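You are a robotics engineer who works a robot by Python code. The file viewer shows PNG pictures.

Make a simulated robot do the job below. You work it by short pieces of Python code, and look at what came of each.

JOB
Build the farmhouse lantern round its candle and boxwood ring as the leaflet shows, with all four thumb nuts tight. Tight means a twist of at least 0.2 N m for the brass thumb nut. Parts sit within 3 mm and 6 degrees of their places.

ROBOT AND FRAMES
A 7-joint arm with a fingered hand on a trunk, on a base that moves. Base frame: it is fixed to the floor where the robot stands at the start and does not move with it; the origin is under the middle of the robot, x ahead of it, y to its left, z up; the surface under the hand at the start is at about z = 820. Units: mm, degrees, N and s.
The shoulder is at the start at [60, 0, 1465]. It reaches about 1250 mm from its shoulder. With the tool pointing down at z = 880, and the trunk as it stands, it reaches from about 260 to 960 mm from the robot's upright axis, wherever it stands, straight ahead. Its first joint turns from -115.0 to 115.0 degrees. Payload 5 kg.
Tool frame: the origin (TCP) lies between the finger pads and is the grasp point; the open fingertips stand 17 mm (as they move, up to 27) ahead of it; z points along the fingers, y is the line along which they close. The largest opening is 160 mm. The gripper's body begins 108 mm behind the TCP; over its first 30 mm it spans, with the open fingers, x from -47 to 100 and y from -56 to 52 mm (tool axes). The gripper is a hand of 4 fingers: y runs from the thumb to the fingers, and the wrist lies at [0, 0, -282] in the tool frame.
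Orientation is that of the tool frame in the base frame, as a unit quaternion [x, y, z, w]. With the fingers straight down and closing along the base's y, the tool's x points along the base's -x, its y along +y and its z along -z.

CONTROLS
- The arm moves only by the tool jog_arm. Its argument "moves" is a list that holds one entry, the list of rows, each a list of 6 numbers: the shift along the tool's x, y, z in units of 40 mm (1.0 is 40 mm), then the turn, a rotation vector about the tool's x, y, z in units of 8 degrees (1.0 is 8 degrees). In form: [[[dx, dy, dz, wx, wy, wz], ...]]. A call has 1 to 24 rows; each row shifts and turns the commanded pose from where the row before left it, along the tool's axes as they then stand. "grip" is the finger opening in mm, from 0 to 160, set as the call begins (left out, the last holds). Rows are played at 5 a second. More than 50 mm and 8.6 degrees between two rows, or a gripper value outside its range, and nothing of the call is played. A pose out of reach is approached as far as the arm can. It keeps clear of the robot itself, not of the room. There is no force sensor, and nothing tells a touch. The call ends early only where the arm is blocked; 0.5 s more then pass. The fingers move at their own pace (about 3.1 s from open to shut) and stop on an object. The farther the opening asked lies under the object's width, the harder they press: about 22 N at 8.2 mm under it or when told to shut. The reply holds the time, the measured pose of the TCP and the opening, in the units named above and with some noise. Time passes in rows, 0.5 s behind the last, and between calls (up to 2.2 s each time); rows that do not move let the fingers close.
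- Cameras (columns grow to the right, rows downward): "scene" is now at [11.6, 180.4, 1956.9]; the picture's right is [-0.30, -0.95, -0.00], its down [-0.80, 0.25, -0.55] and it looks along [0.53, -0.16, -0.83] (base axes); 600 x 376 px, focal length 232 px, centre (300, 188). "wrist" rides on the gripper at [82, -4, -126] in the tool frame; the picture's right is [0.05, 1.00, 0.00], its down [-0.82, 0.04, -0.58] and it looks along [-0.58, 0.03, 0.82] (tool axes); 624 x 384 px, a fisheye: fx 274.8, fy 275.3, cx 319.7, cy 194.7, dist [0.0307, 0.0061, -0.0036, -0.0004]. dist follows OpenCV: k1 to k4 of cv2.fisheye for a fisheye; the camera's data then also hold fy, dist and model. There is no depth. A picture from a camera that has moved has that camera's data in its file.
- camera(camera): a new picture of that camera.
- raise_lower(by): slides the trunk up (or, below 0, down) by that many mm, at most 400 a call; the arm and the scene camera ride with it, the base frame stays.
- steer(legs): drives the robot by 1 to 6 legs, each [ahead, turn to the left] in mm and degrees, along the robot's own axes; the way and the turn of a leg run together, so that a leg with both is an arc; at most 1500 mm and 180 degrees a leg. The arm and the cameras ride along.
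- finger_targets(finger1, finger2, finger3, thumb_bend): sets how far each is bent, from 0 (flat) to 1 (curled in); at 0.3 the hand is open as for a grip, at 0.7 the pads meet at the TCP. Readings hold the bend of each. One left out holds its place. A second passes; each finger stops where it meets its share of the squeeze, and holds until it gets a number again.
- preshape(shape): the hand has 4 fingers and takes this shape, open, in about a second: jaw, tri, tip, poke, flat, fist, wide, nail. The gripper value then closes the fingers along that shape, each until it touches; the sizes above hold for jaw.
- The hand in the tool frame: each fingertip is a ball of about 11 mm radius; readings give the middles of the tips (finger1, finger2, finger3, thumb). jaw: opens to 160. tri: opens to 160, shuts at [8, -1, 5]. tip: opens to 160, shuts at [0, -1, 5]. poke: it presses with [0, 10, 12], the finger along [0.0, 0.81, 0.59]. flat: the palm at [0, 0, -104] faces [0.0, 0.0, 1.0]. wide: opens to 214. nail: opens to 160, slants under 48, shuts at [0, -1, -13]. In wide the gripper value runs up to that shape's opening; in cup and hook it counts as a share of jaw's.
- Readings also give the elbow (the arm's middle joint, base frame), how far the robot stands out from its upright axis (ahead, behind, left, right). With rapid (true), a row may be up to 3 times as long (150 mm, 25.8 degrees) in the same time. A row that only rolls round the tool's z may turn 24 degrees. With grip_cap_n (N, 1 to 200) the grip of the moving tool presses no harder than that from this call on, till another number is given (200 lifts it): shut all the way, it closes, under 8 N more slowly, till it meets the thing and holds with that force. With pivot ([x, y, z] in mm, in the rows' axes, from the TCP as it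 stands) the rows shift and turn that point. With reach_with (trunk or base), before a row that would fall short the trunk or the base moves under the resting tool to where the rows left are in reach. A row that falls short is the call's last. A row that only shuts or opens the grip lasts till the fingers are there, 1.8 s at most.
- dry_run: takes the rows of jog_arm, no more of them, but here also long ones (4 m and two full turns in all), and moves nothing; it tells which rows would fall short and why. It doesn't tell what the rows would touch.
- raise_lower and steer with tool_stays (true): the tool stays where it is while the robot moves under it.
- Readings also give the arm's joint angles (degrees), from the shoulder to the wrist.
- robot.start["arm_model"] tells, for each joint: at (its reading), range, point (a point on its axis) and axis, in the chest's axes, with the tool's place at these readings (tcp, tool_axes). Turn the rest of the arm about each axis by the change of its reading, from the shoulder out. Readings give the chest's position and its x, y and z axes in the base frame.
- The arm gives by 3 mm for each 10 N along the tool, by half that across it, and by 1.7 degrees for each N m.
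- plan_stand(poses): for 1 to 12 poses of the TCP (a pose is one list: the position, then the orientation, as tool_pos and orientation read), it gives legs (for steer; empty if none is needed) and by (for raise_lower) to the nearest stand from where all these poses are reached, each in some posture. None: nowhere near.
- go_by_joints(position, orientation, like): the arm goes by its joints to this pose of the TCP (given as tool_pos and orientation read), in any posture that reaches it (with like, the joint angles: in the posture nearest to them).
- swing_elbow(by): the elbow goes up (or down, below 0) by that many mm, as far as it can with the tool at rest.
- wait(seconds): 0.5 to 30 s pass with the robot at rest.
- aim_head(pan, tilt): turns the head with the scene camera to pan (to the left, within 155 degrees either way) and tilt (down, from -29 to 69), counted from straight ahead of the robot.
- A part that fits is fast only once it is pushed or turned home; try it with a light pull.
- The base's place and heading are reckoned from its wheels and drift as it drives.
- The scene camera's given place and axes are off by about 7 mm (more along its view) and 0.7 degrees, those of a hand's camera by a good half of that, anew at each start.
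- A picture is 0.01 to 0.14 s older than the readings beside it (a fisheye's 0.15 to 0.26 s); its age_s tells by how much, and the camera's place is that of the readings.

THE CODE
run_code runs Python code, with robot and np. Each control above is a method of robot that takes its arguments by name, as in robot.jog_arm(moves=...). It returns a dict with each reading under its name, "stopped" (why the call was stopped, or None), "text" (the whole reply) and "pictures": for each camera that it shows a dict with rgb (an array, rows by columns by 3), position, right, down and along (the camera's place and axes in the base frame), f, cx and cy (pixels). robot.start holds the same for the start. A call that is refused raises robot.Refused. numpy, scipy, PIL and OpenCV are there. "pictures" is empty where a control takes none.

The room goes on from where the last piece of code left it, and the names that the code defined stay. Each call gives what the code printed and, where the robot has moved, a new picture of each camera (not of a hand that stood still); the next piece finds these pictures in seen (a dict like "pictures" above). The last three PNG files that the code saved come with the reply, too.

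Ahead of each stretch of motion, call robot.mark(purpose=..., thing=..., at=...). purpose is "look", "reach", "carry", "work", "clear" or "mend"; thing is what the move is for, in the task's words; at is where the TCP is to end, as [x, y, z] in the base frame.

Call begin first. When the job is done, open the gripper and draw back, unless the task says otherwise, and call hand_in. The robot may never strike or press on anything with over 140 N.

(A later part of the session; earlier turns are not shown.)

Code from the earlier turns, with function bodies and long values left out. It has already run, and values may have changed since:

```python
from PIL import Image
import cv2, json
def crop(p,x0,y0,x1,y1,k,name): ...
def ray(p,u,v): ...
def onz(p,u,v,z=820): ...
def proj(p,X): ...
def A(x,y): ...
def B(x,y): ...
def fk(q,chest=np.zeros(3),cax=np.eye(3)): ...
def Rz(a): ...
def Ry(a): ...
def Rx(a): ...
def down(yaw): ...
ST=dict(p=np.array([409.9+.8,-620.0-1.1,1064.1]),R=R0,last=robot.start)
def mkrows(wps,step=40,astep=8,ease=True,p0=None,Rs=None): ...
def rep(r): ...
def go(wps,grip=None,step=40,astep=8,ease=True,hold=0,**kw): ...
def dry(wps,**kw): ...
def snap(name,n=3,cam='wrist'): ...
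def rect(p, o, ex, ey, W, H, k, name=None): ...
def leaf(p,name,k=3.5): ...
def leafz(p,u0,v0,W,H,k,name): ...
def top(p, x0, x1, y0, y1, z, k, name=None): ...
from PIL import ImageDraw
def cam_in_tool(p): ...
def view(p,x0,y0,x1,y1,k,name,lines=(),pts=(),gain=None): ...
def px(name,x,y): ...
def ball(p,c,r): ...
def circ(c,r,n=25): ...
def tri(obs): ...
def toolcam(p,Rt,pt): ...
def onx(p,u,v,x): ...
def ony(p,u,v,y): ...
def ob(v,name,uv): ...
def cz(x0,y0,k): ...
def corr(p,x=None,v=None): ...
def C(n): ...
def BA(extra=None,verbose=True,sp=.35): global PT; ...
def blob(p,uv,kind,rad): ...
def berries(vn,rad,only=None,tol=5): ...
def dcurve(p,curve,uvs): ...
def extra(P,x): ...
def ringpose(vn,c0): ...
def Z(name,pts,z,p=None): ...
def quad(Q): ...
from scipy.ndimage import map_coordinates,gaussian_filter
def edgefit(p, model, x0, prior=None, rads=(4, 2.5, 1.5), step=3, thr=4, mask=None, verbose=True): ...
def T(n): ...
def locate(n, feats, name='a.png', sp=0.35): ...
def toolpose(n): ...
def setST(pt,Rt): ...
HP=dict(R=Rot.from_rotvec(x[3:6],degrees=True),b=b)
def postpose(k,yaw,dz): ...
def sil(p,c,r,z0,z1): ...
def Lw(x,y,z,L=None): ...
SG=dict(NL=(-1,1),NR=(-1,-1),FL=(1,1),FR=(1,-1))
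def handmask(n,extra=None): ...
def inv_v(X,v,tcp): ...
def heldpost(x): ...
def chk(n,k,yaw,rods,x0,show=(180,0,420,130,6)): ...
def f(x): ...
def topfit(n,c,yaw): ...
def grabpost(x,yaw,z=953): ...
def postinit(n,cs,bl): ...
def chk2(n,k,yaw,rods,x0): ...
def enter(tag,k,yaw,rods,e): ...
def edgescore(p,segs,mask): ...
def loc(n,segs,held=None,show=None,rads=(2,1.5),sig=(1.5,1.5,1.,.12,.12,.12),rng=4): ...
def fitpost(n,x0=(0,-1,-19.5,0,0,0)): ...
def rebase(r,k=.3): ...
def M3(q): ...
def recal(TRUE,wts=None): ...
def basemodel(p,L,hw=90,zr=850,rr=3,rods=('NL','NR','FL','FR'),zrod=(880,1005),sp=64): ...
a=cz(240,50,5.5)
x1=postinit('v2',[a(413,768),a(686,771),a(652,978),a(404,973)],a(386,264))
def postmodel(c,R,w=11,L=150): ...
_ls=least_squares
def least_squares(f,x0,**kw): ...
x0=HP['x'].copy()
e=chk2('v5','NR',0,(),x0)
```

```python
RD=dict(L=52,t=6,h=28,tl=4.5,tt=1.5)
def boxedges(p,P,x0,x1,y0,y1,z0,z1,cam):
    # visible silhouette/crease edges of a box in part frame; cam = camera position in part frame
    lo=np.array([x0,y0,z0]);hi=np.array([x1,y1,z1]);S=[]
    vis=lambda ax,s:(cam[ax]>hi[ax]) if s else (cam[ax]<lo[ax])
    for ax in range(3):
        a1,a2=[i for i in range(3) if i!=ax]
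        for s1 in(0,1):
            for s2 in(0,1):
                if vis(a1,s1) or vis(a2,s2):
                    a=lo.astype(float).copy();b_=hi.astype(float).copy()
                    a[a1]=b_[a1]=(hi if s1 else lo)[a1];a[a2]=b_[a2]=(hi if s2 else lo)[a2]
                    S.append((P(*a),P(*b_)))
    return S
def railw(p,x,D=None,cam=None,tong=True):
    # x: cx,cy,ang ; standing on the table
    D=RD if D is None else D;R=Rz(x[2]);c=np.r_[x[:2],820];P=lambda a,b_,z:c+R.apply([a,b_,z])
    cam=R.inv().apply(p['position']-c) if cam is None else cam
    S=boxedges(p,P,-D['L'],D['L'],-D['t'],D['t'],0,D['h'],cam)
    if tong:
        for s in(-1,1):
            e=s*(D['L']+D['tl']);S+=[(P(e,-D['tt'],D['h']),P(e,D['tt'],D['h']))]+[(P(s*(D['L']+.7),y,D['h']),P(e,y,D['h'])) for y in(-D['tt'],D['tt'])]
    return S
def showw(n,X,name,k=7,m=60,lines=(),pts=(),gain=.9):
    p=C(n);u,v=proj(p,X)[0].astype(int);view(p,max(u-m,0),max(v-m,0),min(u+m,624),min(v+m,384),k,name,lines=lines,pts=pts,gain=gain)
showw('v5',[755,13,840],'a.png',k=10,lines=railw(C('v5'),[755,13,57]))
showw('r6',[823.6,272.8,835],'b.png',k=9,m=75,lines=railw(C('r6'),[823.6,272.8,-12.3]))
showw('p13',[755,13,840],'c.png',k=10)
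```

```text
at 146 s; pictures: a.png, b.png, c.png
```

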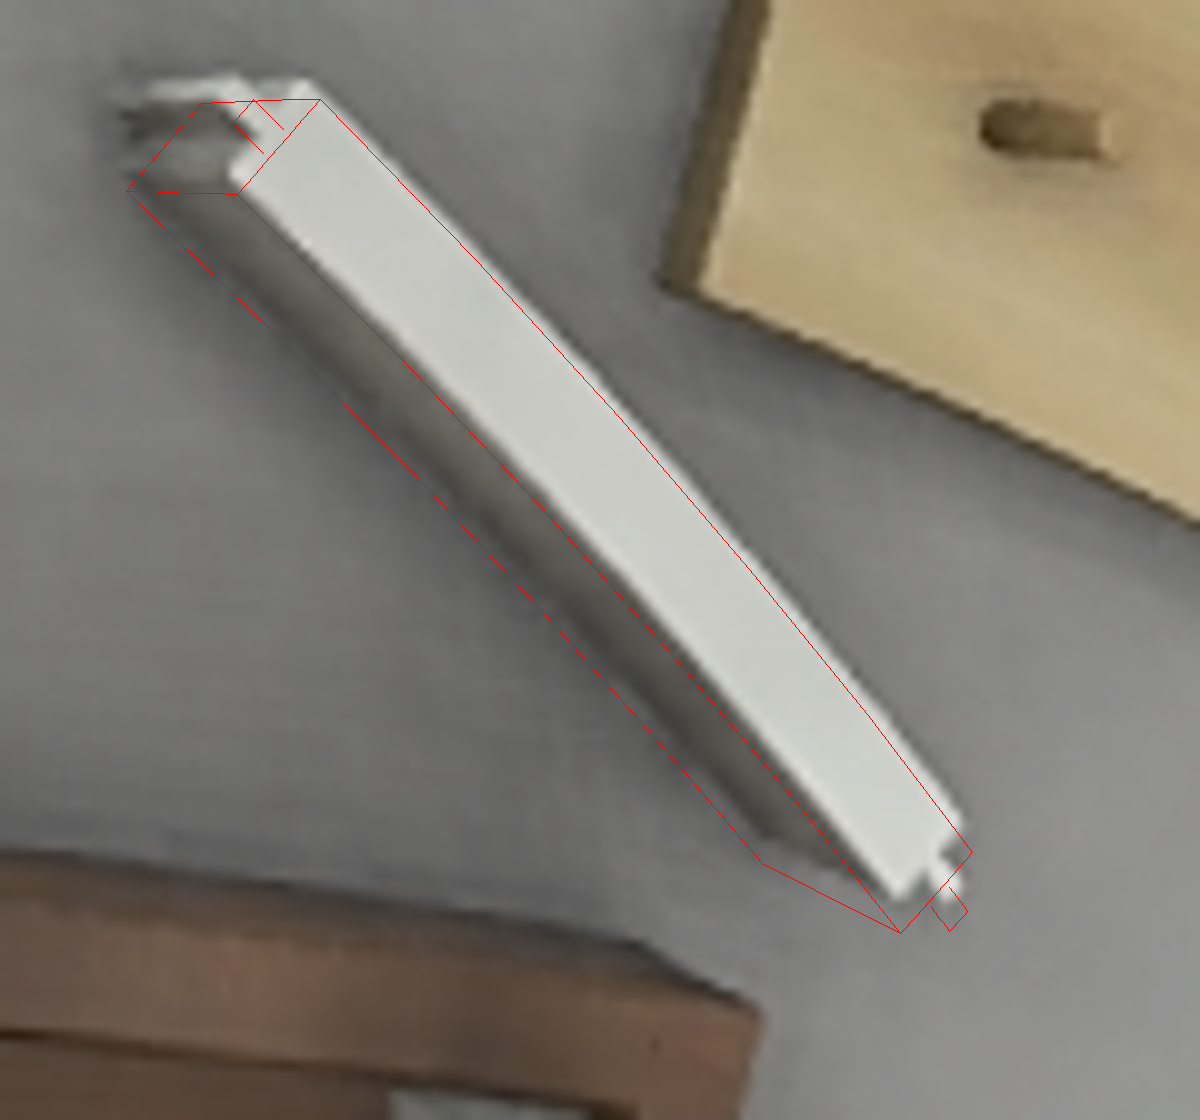

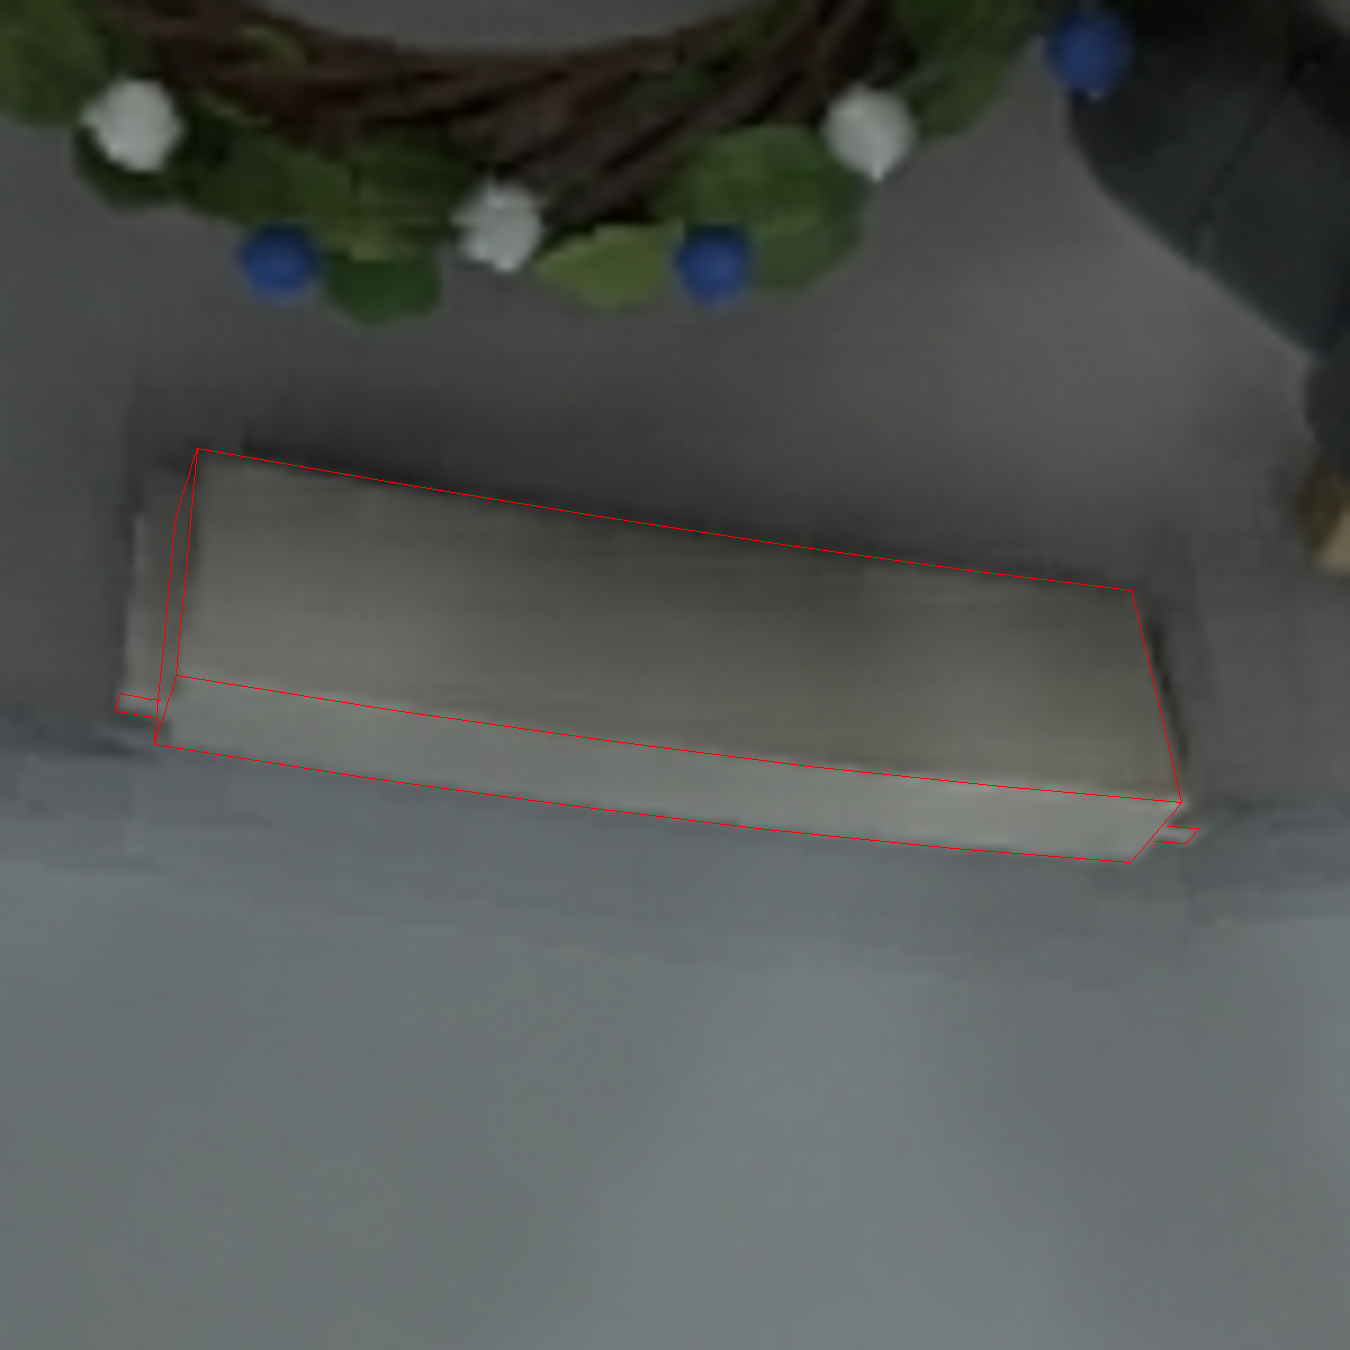

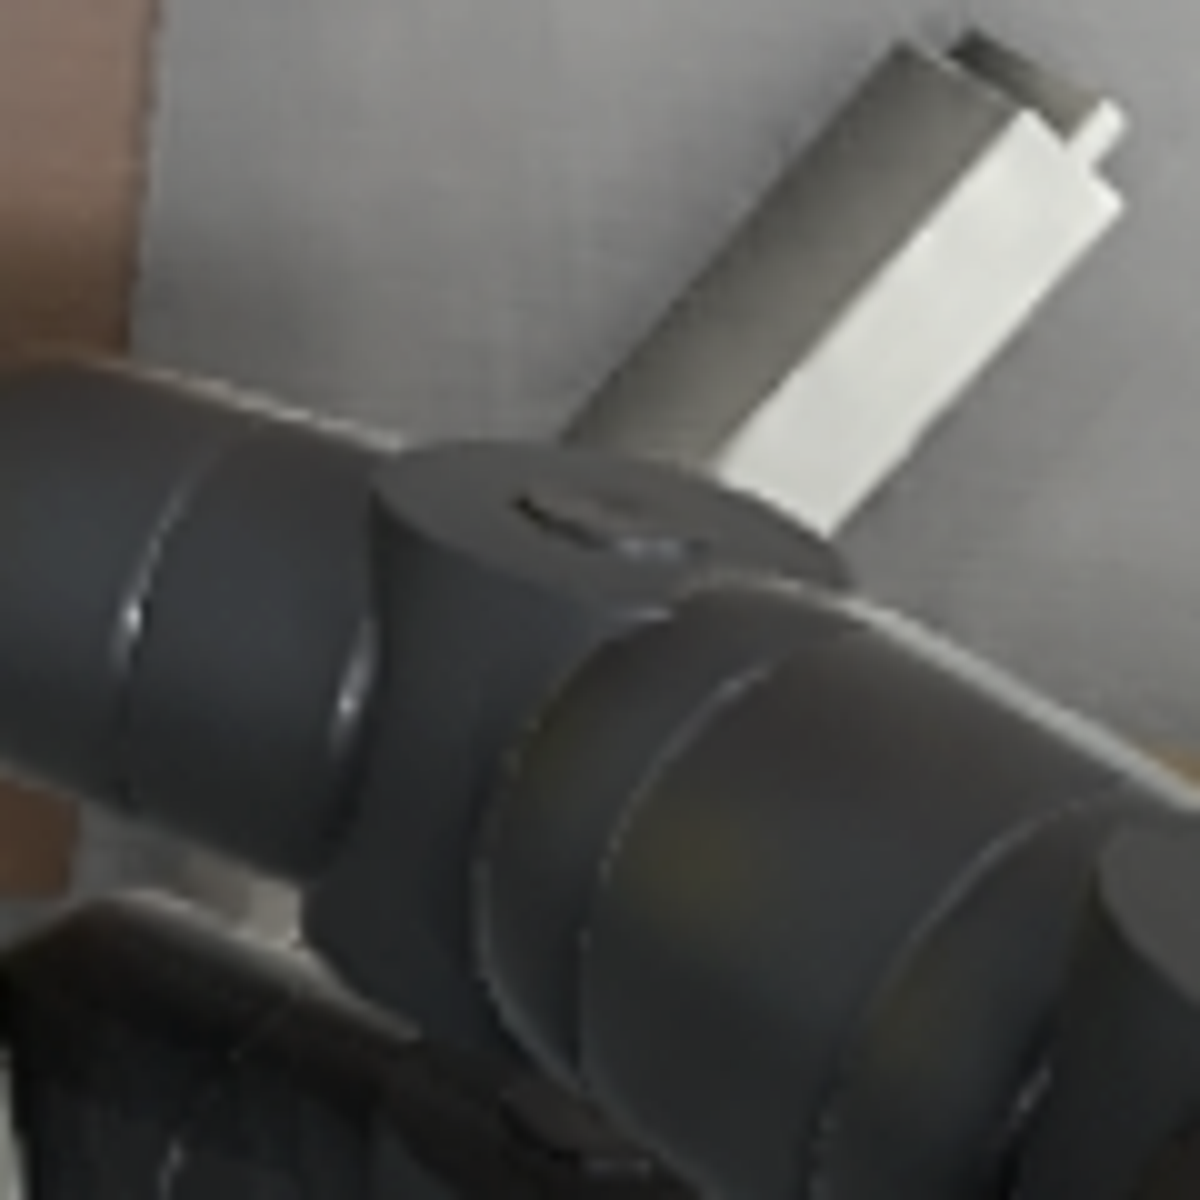

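```python
RD=dict(L=51.5,t=6,h=28,tl=5,tt=1.5)
def stretch(p,x0,y0,x1,y1,k,name,lines=()):
    q=dict(p);a=p['rgb'].astype(float);sub=a[y0:y1,x0:x1];lo,hi=np.percentile(sub,[8,97]);q['rgb']=np.clip((a-lo)/(hi-lo)*255,0,255).astype(np.uint8)
    view(q,x0,y0,x1,y1,k,name,lines=lines)
Ls=[[[1083+g,287+g*.8,820],[1083+g,287+g*.8,1150]] for g in(0,20)]
stretch(C('o1'),370,190,460,370,6,'a.png',Ls)
stretch(C('r1'),30,170,160,384,5,'b.png',Ls)
stretch(C('q3'),420,60,540,200,7,'c.png',Ls)
```

```text
at 146 s; pictures: a.png, b.png, c.png
```

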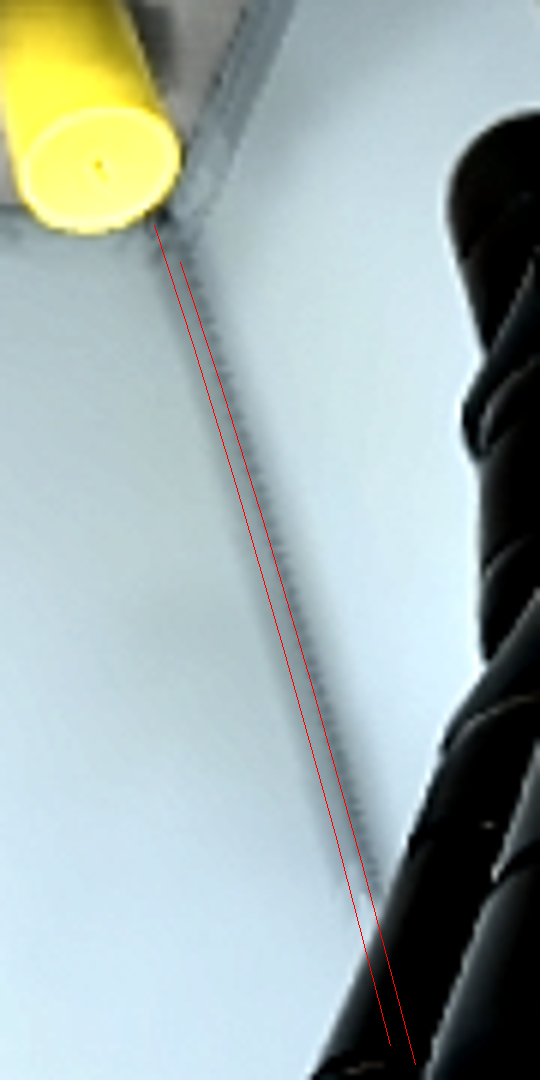

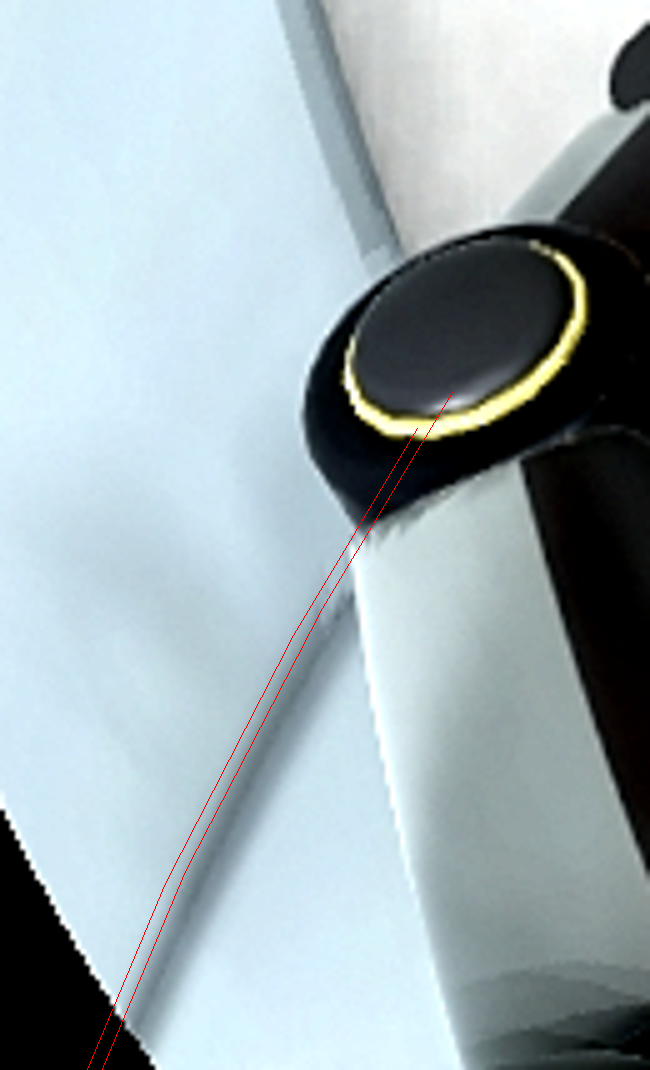

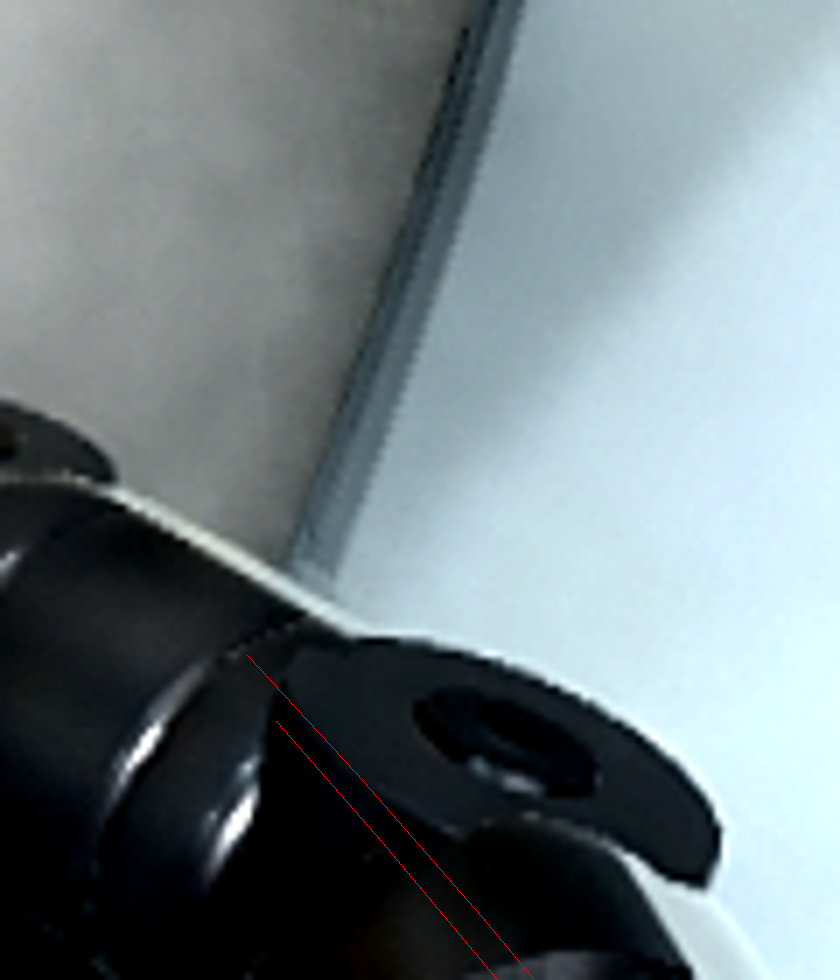

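```python
rays=[]
for n in('o1','r1','r2','p1','q1','u1','c1','c2','c5','c3','c6','r7','c8','c9','q3','q5'):
    p=C(n);G=cv2.GaussianBlur(p['rgb'].astype(float).mean(2),(0,0),1.);mk=handmask(n);mk=cv2.dilate(mk.astype(np.uint8),np.ones((15,15),np.uint8))>0
    c=p['position'][:2];a0=np.arctan2(295-c[1],1088-c[0]);D=np.hypot(295-c[1],1088-c[0]);out=[]
    zs=np.arange(850,1150,4.)
    for da in np.radians(np.arange(-7,7,.1)):
        vals=[]
        for off in(-4,0,4):
            a=a0+da+off/275*1.3;uv=proj(p,np.c_[np.full(len(zs),c[0]+D*np.cos(a)),np.full(len(zs),c[1]+D*np.sin(a)),zs])
            ok=(uv[:,0]>2)&(uv[:,0]<621)&(uv[:,1]>2)&(uv[:,1]<381)&(np.hypot(uv[:,0]-320,uv[:,1]-195)<300);ok[ok]&=~mk[uv[ok,1].astype(int),uv[ok,0].astype(int)]
            v=map_coordinates(G,[uv[:,1],uv[:,0]],order=1);v[~ok]=np.nan;vals.append(v)
        d=np.minimum(vals[0],vals[2])-vals[1];m=np.isfinite(d)
        out.append((np.median(d[m]) if m.sum()>10 else -9,da,m.sum()))
    b_=max(out);print(n,c,'az %.2f'%np.degrees(a0+b_[1]),'ridge %.1f'%b_[0],b_[2])
    if b_[0]>1.5:rays.append((c,a0+b_[1]))
Am=np.array([[-np.sin(a),np.cos(a)] for c,a in rays]);bb=np.array([m@c for m,(c,a) in zip(Am,rays)]);X=np.linalg.lstsq(Am,bb,rcond=None)[0];print(X,Am@X-bb)
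```

```text
o1 [669.2  81.9] az 26.87 ridge 15.7 52
r1 [856.7  64.5] az 45.09 ridge 20.8 20
r2 [856.5  65.4] az 44.96 ridge 22.8 15
p1 [722.4 155.3] az 20.91 ridge 23.0 34
q1 [718.3  98.6] az 27.99 ridge 23.9 38
u1 [709.7  40.5] az 34.03 ridge 26.5 43
c1 [949.8  43.6] az 54.70 ridge -0.5 11
c2 [988.2 148.2] az 52.48 ridge -0.7 14
c5 [986.3 141.1] az 52.46 ridge -0.3 14
c3 [988. 149.] az 53.99 ridge -0.7 14
c6 [988.3 146.1] az 52.60 ridge -0.7 17
r7 [ 896.4 -131.7] az 72.72 ridge -9.0 0
c8 [ 899.5 -129.1] az 72.93 ridge -9.0 0
c9 [ 896.7 -129.9] az 72.66 ridge -9.0 0
q3 [880.   -0.4] az 60.64 ridge 0.1 14
q5 [877.6  -1.4] az 61.34 ridge -0.4 23
[1084.6  293.2] [ 0.8  0.  -0.  -0.4  0.  -0.4]
at 146 s; pictures: none, as the robot has not moved
```

```python
def topg(n,x0,x1,y0,y1,z,k,name,g=50):
    im=Image.fromarray(top(C(n),x0,x1,y0,y1,z,k));d=ImageDraw.Draw(im)
    for x in range(int(np.ceil(x0/g))*g,x1,g):
        for y in range(int(np.ceil(y0/g))*g,y1,g):
            u,v=(y1-y)*k,(x1-x)*k;d.line([u-3,v,u+3,v],fill=(255,0,0));d.line([u,v-3,u,v+3],fill=(255,0,0))
        d.text((2,(x1-x)*k-5),str(x),fill=(255,255,0))
    for y in range(int(np.ceil(y0/g))*g,y1,g):d.text(((y1-y)*k-10,2),str(y),fill=(255,255,0))
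    im.save(name)
view(C('v1'),210,240,390,384,8,'a.png')
view(C('ua1'),40,120,220,300,7,'b.png')
view(C('l1'),20,100,220,260,7,'c.png')
```

```text
at 146 s; pictures: a.png, b.png, c.png
```

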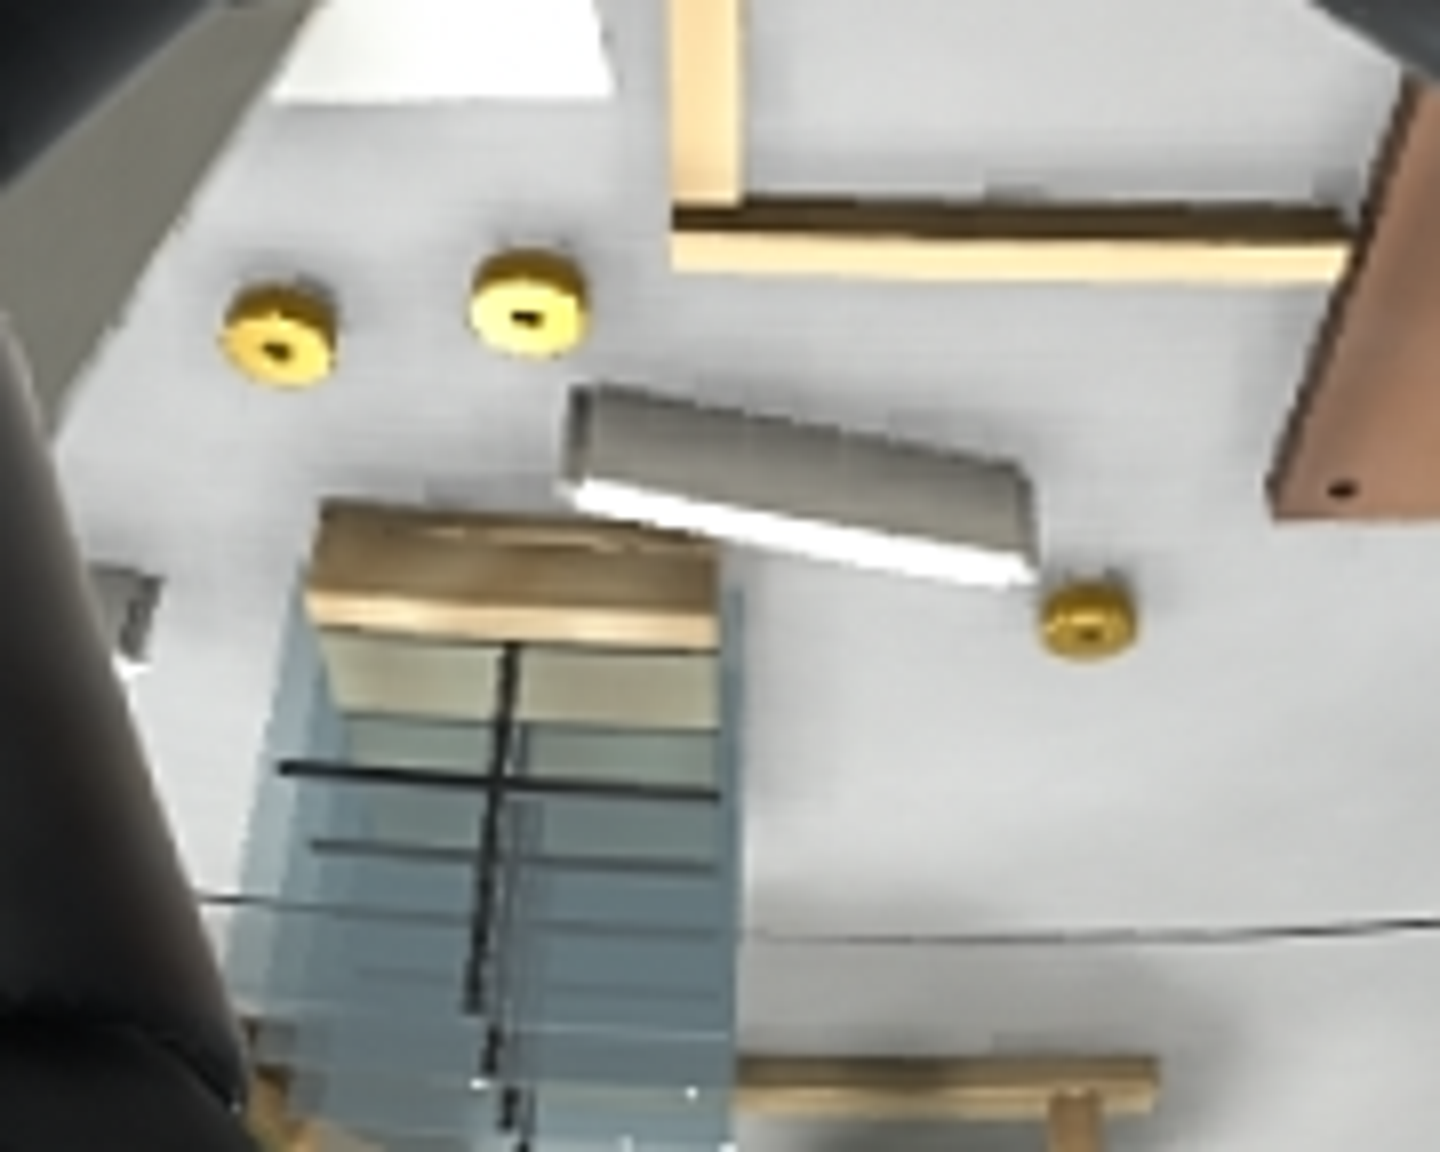

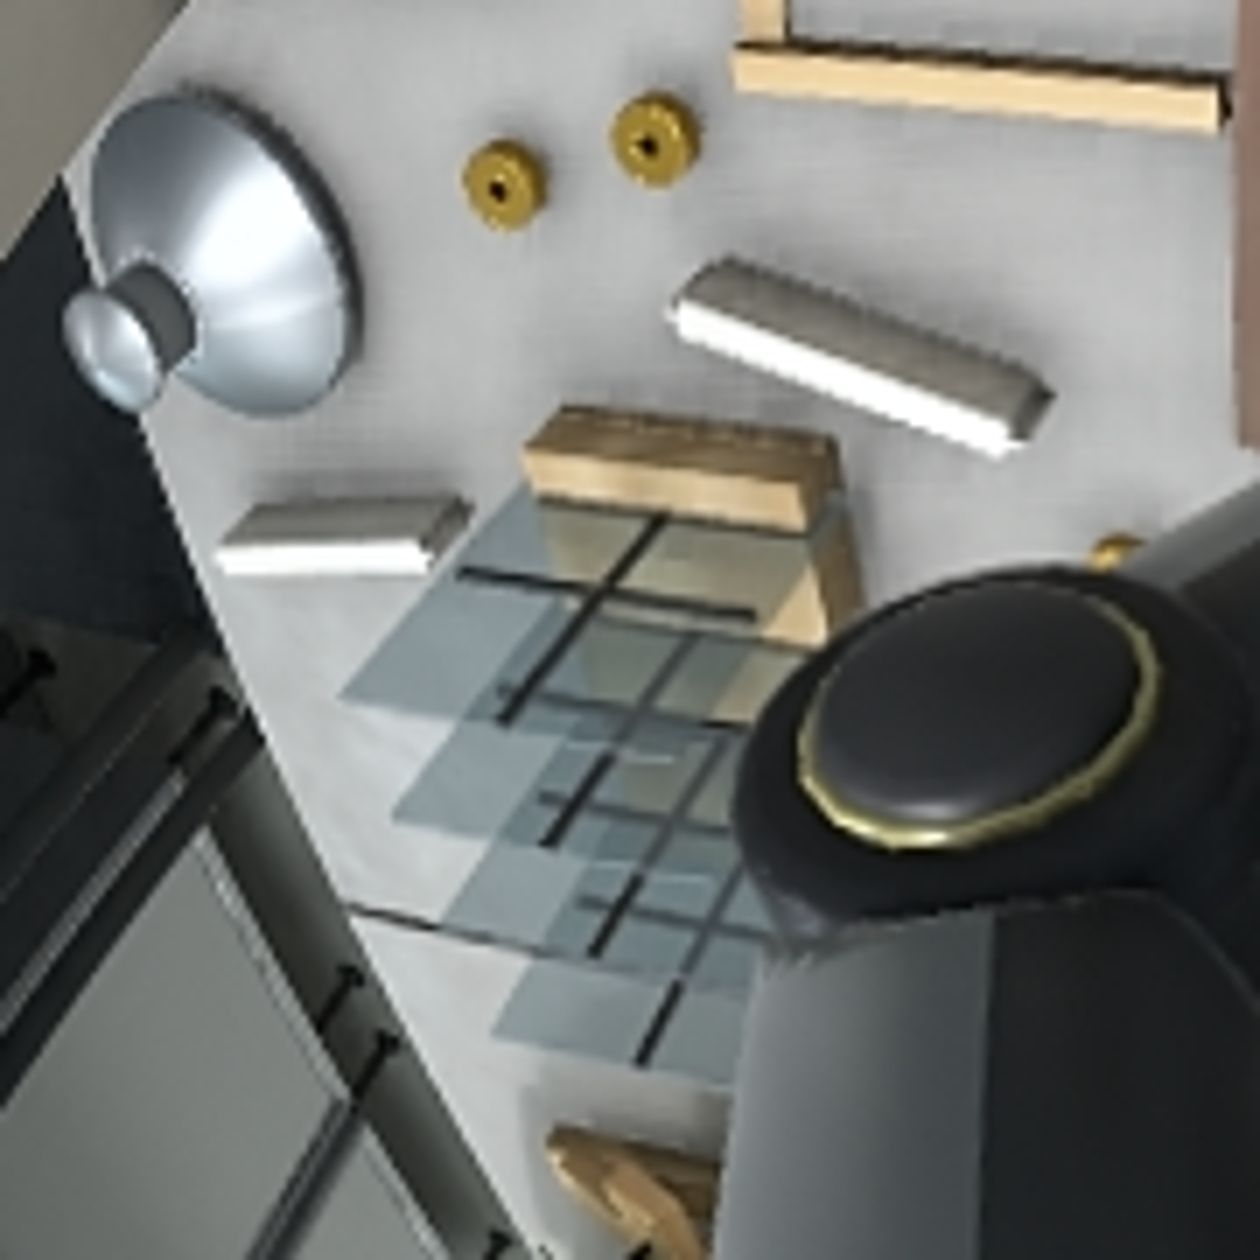

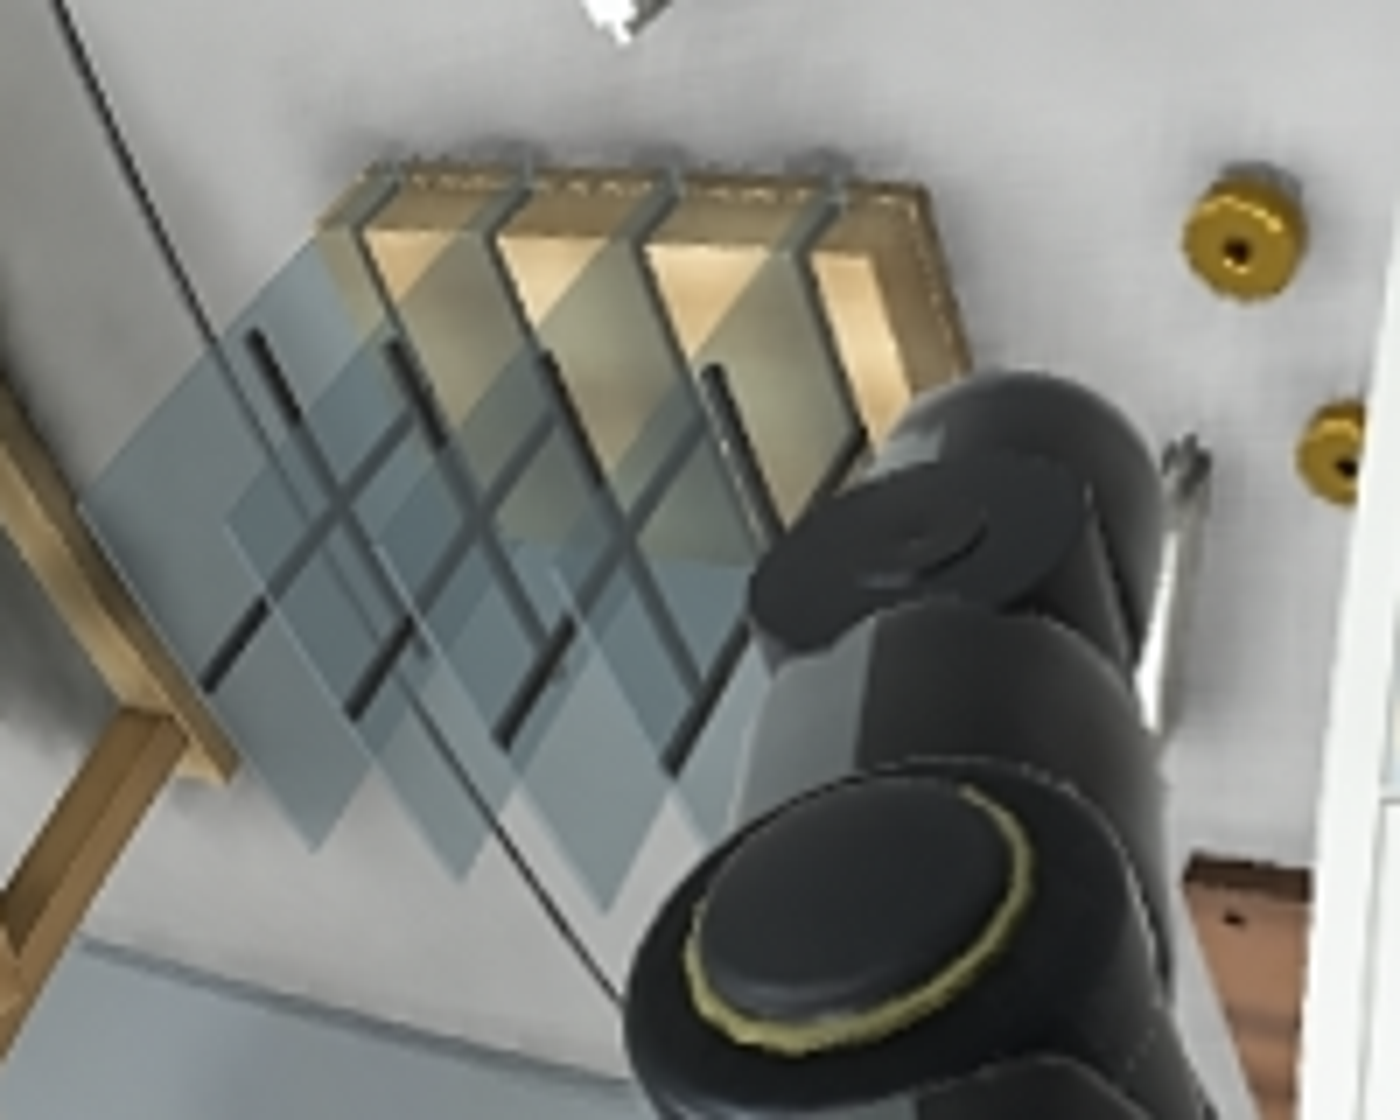

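```python
va,vb,vc=C('v1'),C('ua1'),C('l1')
a=lambda *q:(va,px('a.png',*q));b_=lambda *q:(vb,px('b.png',*q));c=lambda *q:(vc,px('c.png',*q))
for n,o in dict(nut3=[a(277,351),b_(497,190),c(1236,250)],nut4=[a(526,317),b_(647,146),c(1348,466)],
  pane1_topnear=[b_(340,697),c(552,565)],pane2_topnear=[b_(390,821),c(385,535)],pane3_topnear=[b_(440,928),c(225,520)],pane4_topnear=[b_(492,1037),c(78,500)],
  m1top=[a(473,1012),b_(503,722),c(668,775)],m2top=[b_(546,846),c(500,748)],m3top=[b_(594,956),c(351,720)],m4top=[b_(640,1065),c(205,692)],
  m1near=[a(280,767),b_(460,571),c(710,367)],m1far=[a(718,797),b_(756,618)],rack0=[a(325,500),b_(565,407),c(925,187)],rack0top=[a(307,592),b_(525,447),c(868,255)],rack1top=[a(720,615),b_(800,485)]).items():
    print(n,*tri(o))
print('railC',Z('b.png',[(668,313),(1002,456)],848),'railD',Z('b.png',[(214,553),(432,570)],848),Z('c.png',[(625,40)],848))
print('nut2',Z('a.png',[(1088,632)],832))
print('pane far tops',Z('c.png',[(712,848),(607,914),(462,886),(315,853)],947))
view(C('l1'),60,0,220,115,8,'a.png',lines=railw(vc,[440,-376,2]))
for n in('p4','v2'):
    tc=T(n)
    print([onx(tc,*q,x) for q,x in [((180,221),13),((146,235),11),((260,178),11),((487,166),40),((411,121),39)]])
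print('peg',onz(C('v5'),*cz(0,0,1)(509.5,13.5),830))
```

```text
nut3 [ 554.6 -243.5  832.4] [array([0.7, 0. ]), array([-0.4, -0.4]), array([-0.4, -0.3])]
nut4 [ 612.8 -231.7  832.3] [array([0.8, 0.1]), array([-0.5, -0.5]), array([-0.6, -0.3])]
pane1_topnear [ 536.1 -336.6  946.5] [array([ 0.1, -0.3]), array([-0.5,  0.2])]
pane2_topnear [ 531.2 -381.3  945.8] [array([ 0.3, -1. ]), array([-1.4,  0.8])]
pane3_topnear [ 526.5 -426.5  946.2] [array([ 0.1, -0.5]), array([-0.6,  0.4])]
pane4_topnear [ 521.  -476.5  946.3] [array([ 0.1, -0.4]), array([-0.6,  0.3])]
m1top [ 591.8 -341.6  945.9] [array([1. , 0.2]), array([-0.6, -0.3]), array([-0.3, -0.5])]
m2top [ 588.1 -386.   946.7] [array([ 0.1, -0.2]), array([-0.3,  0.2])]
m3top [ 583.8 -431.3  946. ] [array([ 0.1, -0.2]), array([-0.3,  0.2])]
m4top [ 578.2 -480.8  946.2] [array([ 0.1, -0.3]), array([-0.3,  0.2])]
m1near [ 539.8 -337.7  887.3] [array([0.7, 0. ]), array([-0.4, -0.4]), array([-0.6, -0.2])]
m1far [ 641.2 -352.8  885.3] [array([ 0.2, -0.2]), array([-0.2,  0.2])]
rack0 [ 544.5 -322.8  820.2] [array([0.7, 0.2]), array([-0.3, -0.8]), array([-0.9, -0.2])]
rack0top [ 544.1 -322.7  845.9] [array([ 0.8, -0.3]), array([-0.6, -0.1]), array([-0.4, -0.1])]
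rack1top [ 642.1 -335.6  844.7] [array([ 0.1, -0.2]), array([-0.2,  0.1])]
railC [[ 617.  -276.4  848. ]
 [ 713.3 -321.7  848. ]] railD [[ 381.9 -366.7  848. ]
 [ 487.3 -369.5  848. ]] [[ 488.  -361.1  848. ]]
nut2 [[ 731.5 -374.4  832. ]]
pane far tops [[ 614.3 -342.1  947. ]
 [ 643.4 -390.9  947. ]
 [ 639.3 -435.9  947. ]
 [ 633.6 -486.   947. ]]
[array([ 13. , -56.6, -48.3]), array([ 11. , -69. , -55.2]), array([ 11. , -32. , -13.7]), array([ 40. ,  51.2, -45.5]), array([39. , 35.1, -4.6])]
[array([ 13. , -56.6, -48.3]), array([ 11. , -69. , -55.2]), array([ 11. , -32. , -13.7]), array([ 40. ,  51.2, -45.5]), array([39. , 35.1, -4.6])]
peg [700.7  70.6 830. ]
at 146 s; pictures: a.png
```

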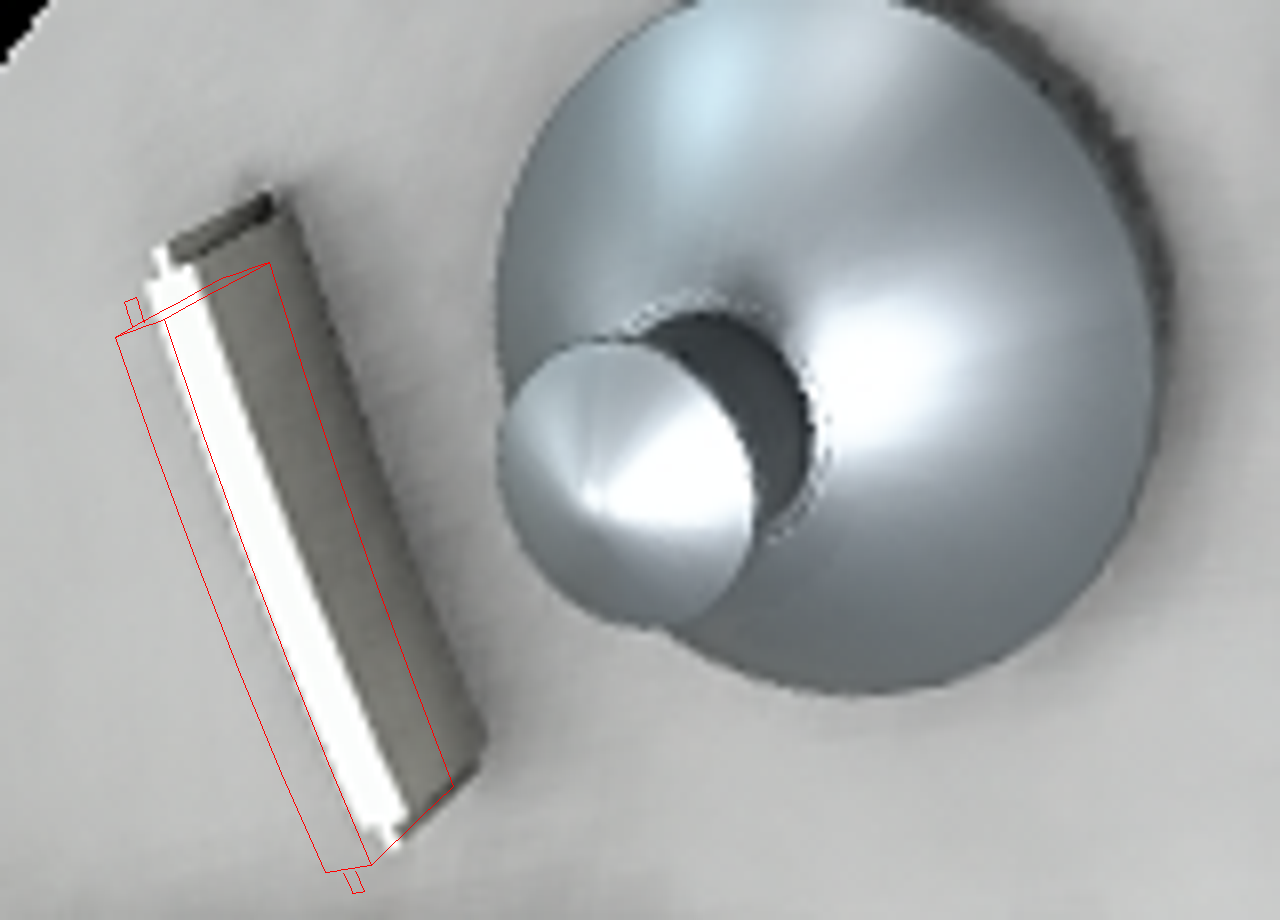

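```python
def fitrail(n,x0,rads=(5,3,1.5),show='a.png',mask=True):
    p=C(n);cam=Rz(x0[2]).inv().apply(p['position']-np.r_[x0[:2],820])
    x,L=edgefit(p,lambda x:railw(p,x,cam=cam),x0,rads=rads,mask=handmask(n) if mask else None,step=2,thr=6)
    if show:showw(n,np.r_[x[:2],840],show,k=6,m=100,lines=L)
    return x
RA=fitrail('v5',np.array([752.5,12,57.]),show='b.png');RA2=fitrail('p7',RA,show=None,rads=(2,1.5))
def handR(yaw,pitch=0,roll=0):
    # pitch>0 leans the hand towards its camera side, roll>0 towards its fingers' side
    return down(yaw)*Ry(-pitch)*Rx(roll)
print(handR(0,10).apply([0,0,-1]),handR(0,0,10).apply([0,0,-1]))
robot.mark(purpose='clear',thing='corner post',at=[824,-120,1050])
r=go([(ST['p'],None)],grip=32,hold=1)
snap('v6',4)
RhA=handR(RA[2],5);gA=np.r_[RA[:2],845]+down(RA[2]).apply([30,0,0])
robot.mark(purpose='reach',thing='bottom rail',at=gA.round().tolist())
r=go([(ST['p']+[0,0,76],down(0)),([770,-75,1050],down(25)),(gA+[-6,-4,150],RhA),(gA+[-2,-2,50],None)],hold=2)
snap('a1',6);xa=fitrail('a1',RA);pt,Rt=toolpose('a1');print(pt,ST['p'])
```

```text
fit [752.58, 11.23, 57.6] sd [0.07, 0.11, 0.07] n 152 med 0.16
fit [753.8, 11.66, 57.53] sd [0.13, 0.19, 0.13] n 109 med 0.08
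[-0.2  0.   1. ] [0.  0.2 1. ]
t 147.2 pos [825.3, -120.2, 971.4] err [ 1.1  0.2 -2. ] rot err [ 0.   0.2 -0.1] w 30.9 q [14.6, 59.7, 3.2, 103.1, -1.9, 18.0, -101.2] stop None
t 150.6 pos [733.4, -15.6, 894.2] err [-1.1  0.5 -0.8] rot err [ 0.   0.2 -0.4] w 31.0 q [7.3, 65.3, 3.6, 115.0, -27.3, -2.5, -125.8] stop None
fit [753.14, 12.4, 57.44] sd [0.08, 0.1, 0.06] n 81 med 0.22
[734.3 -15.6 894.6] [734.5 -16.1 895. ]
at 151 s; pictures: scene, wrist, b.png, a.png
```

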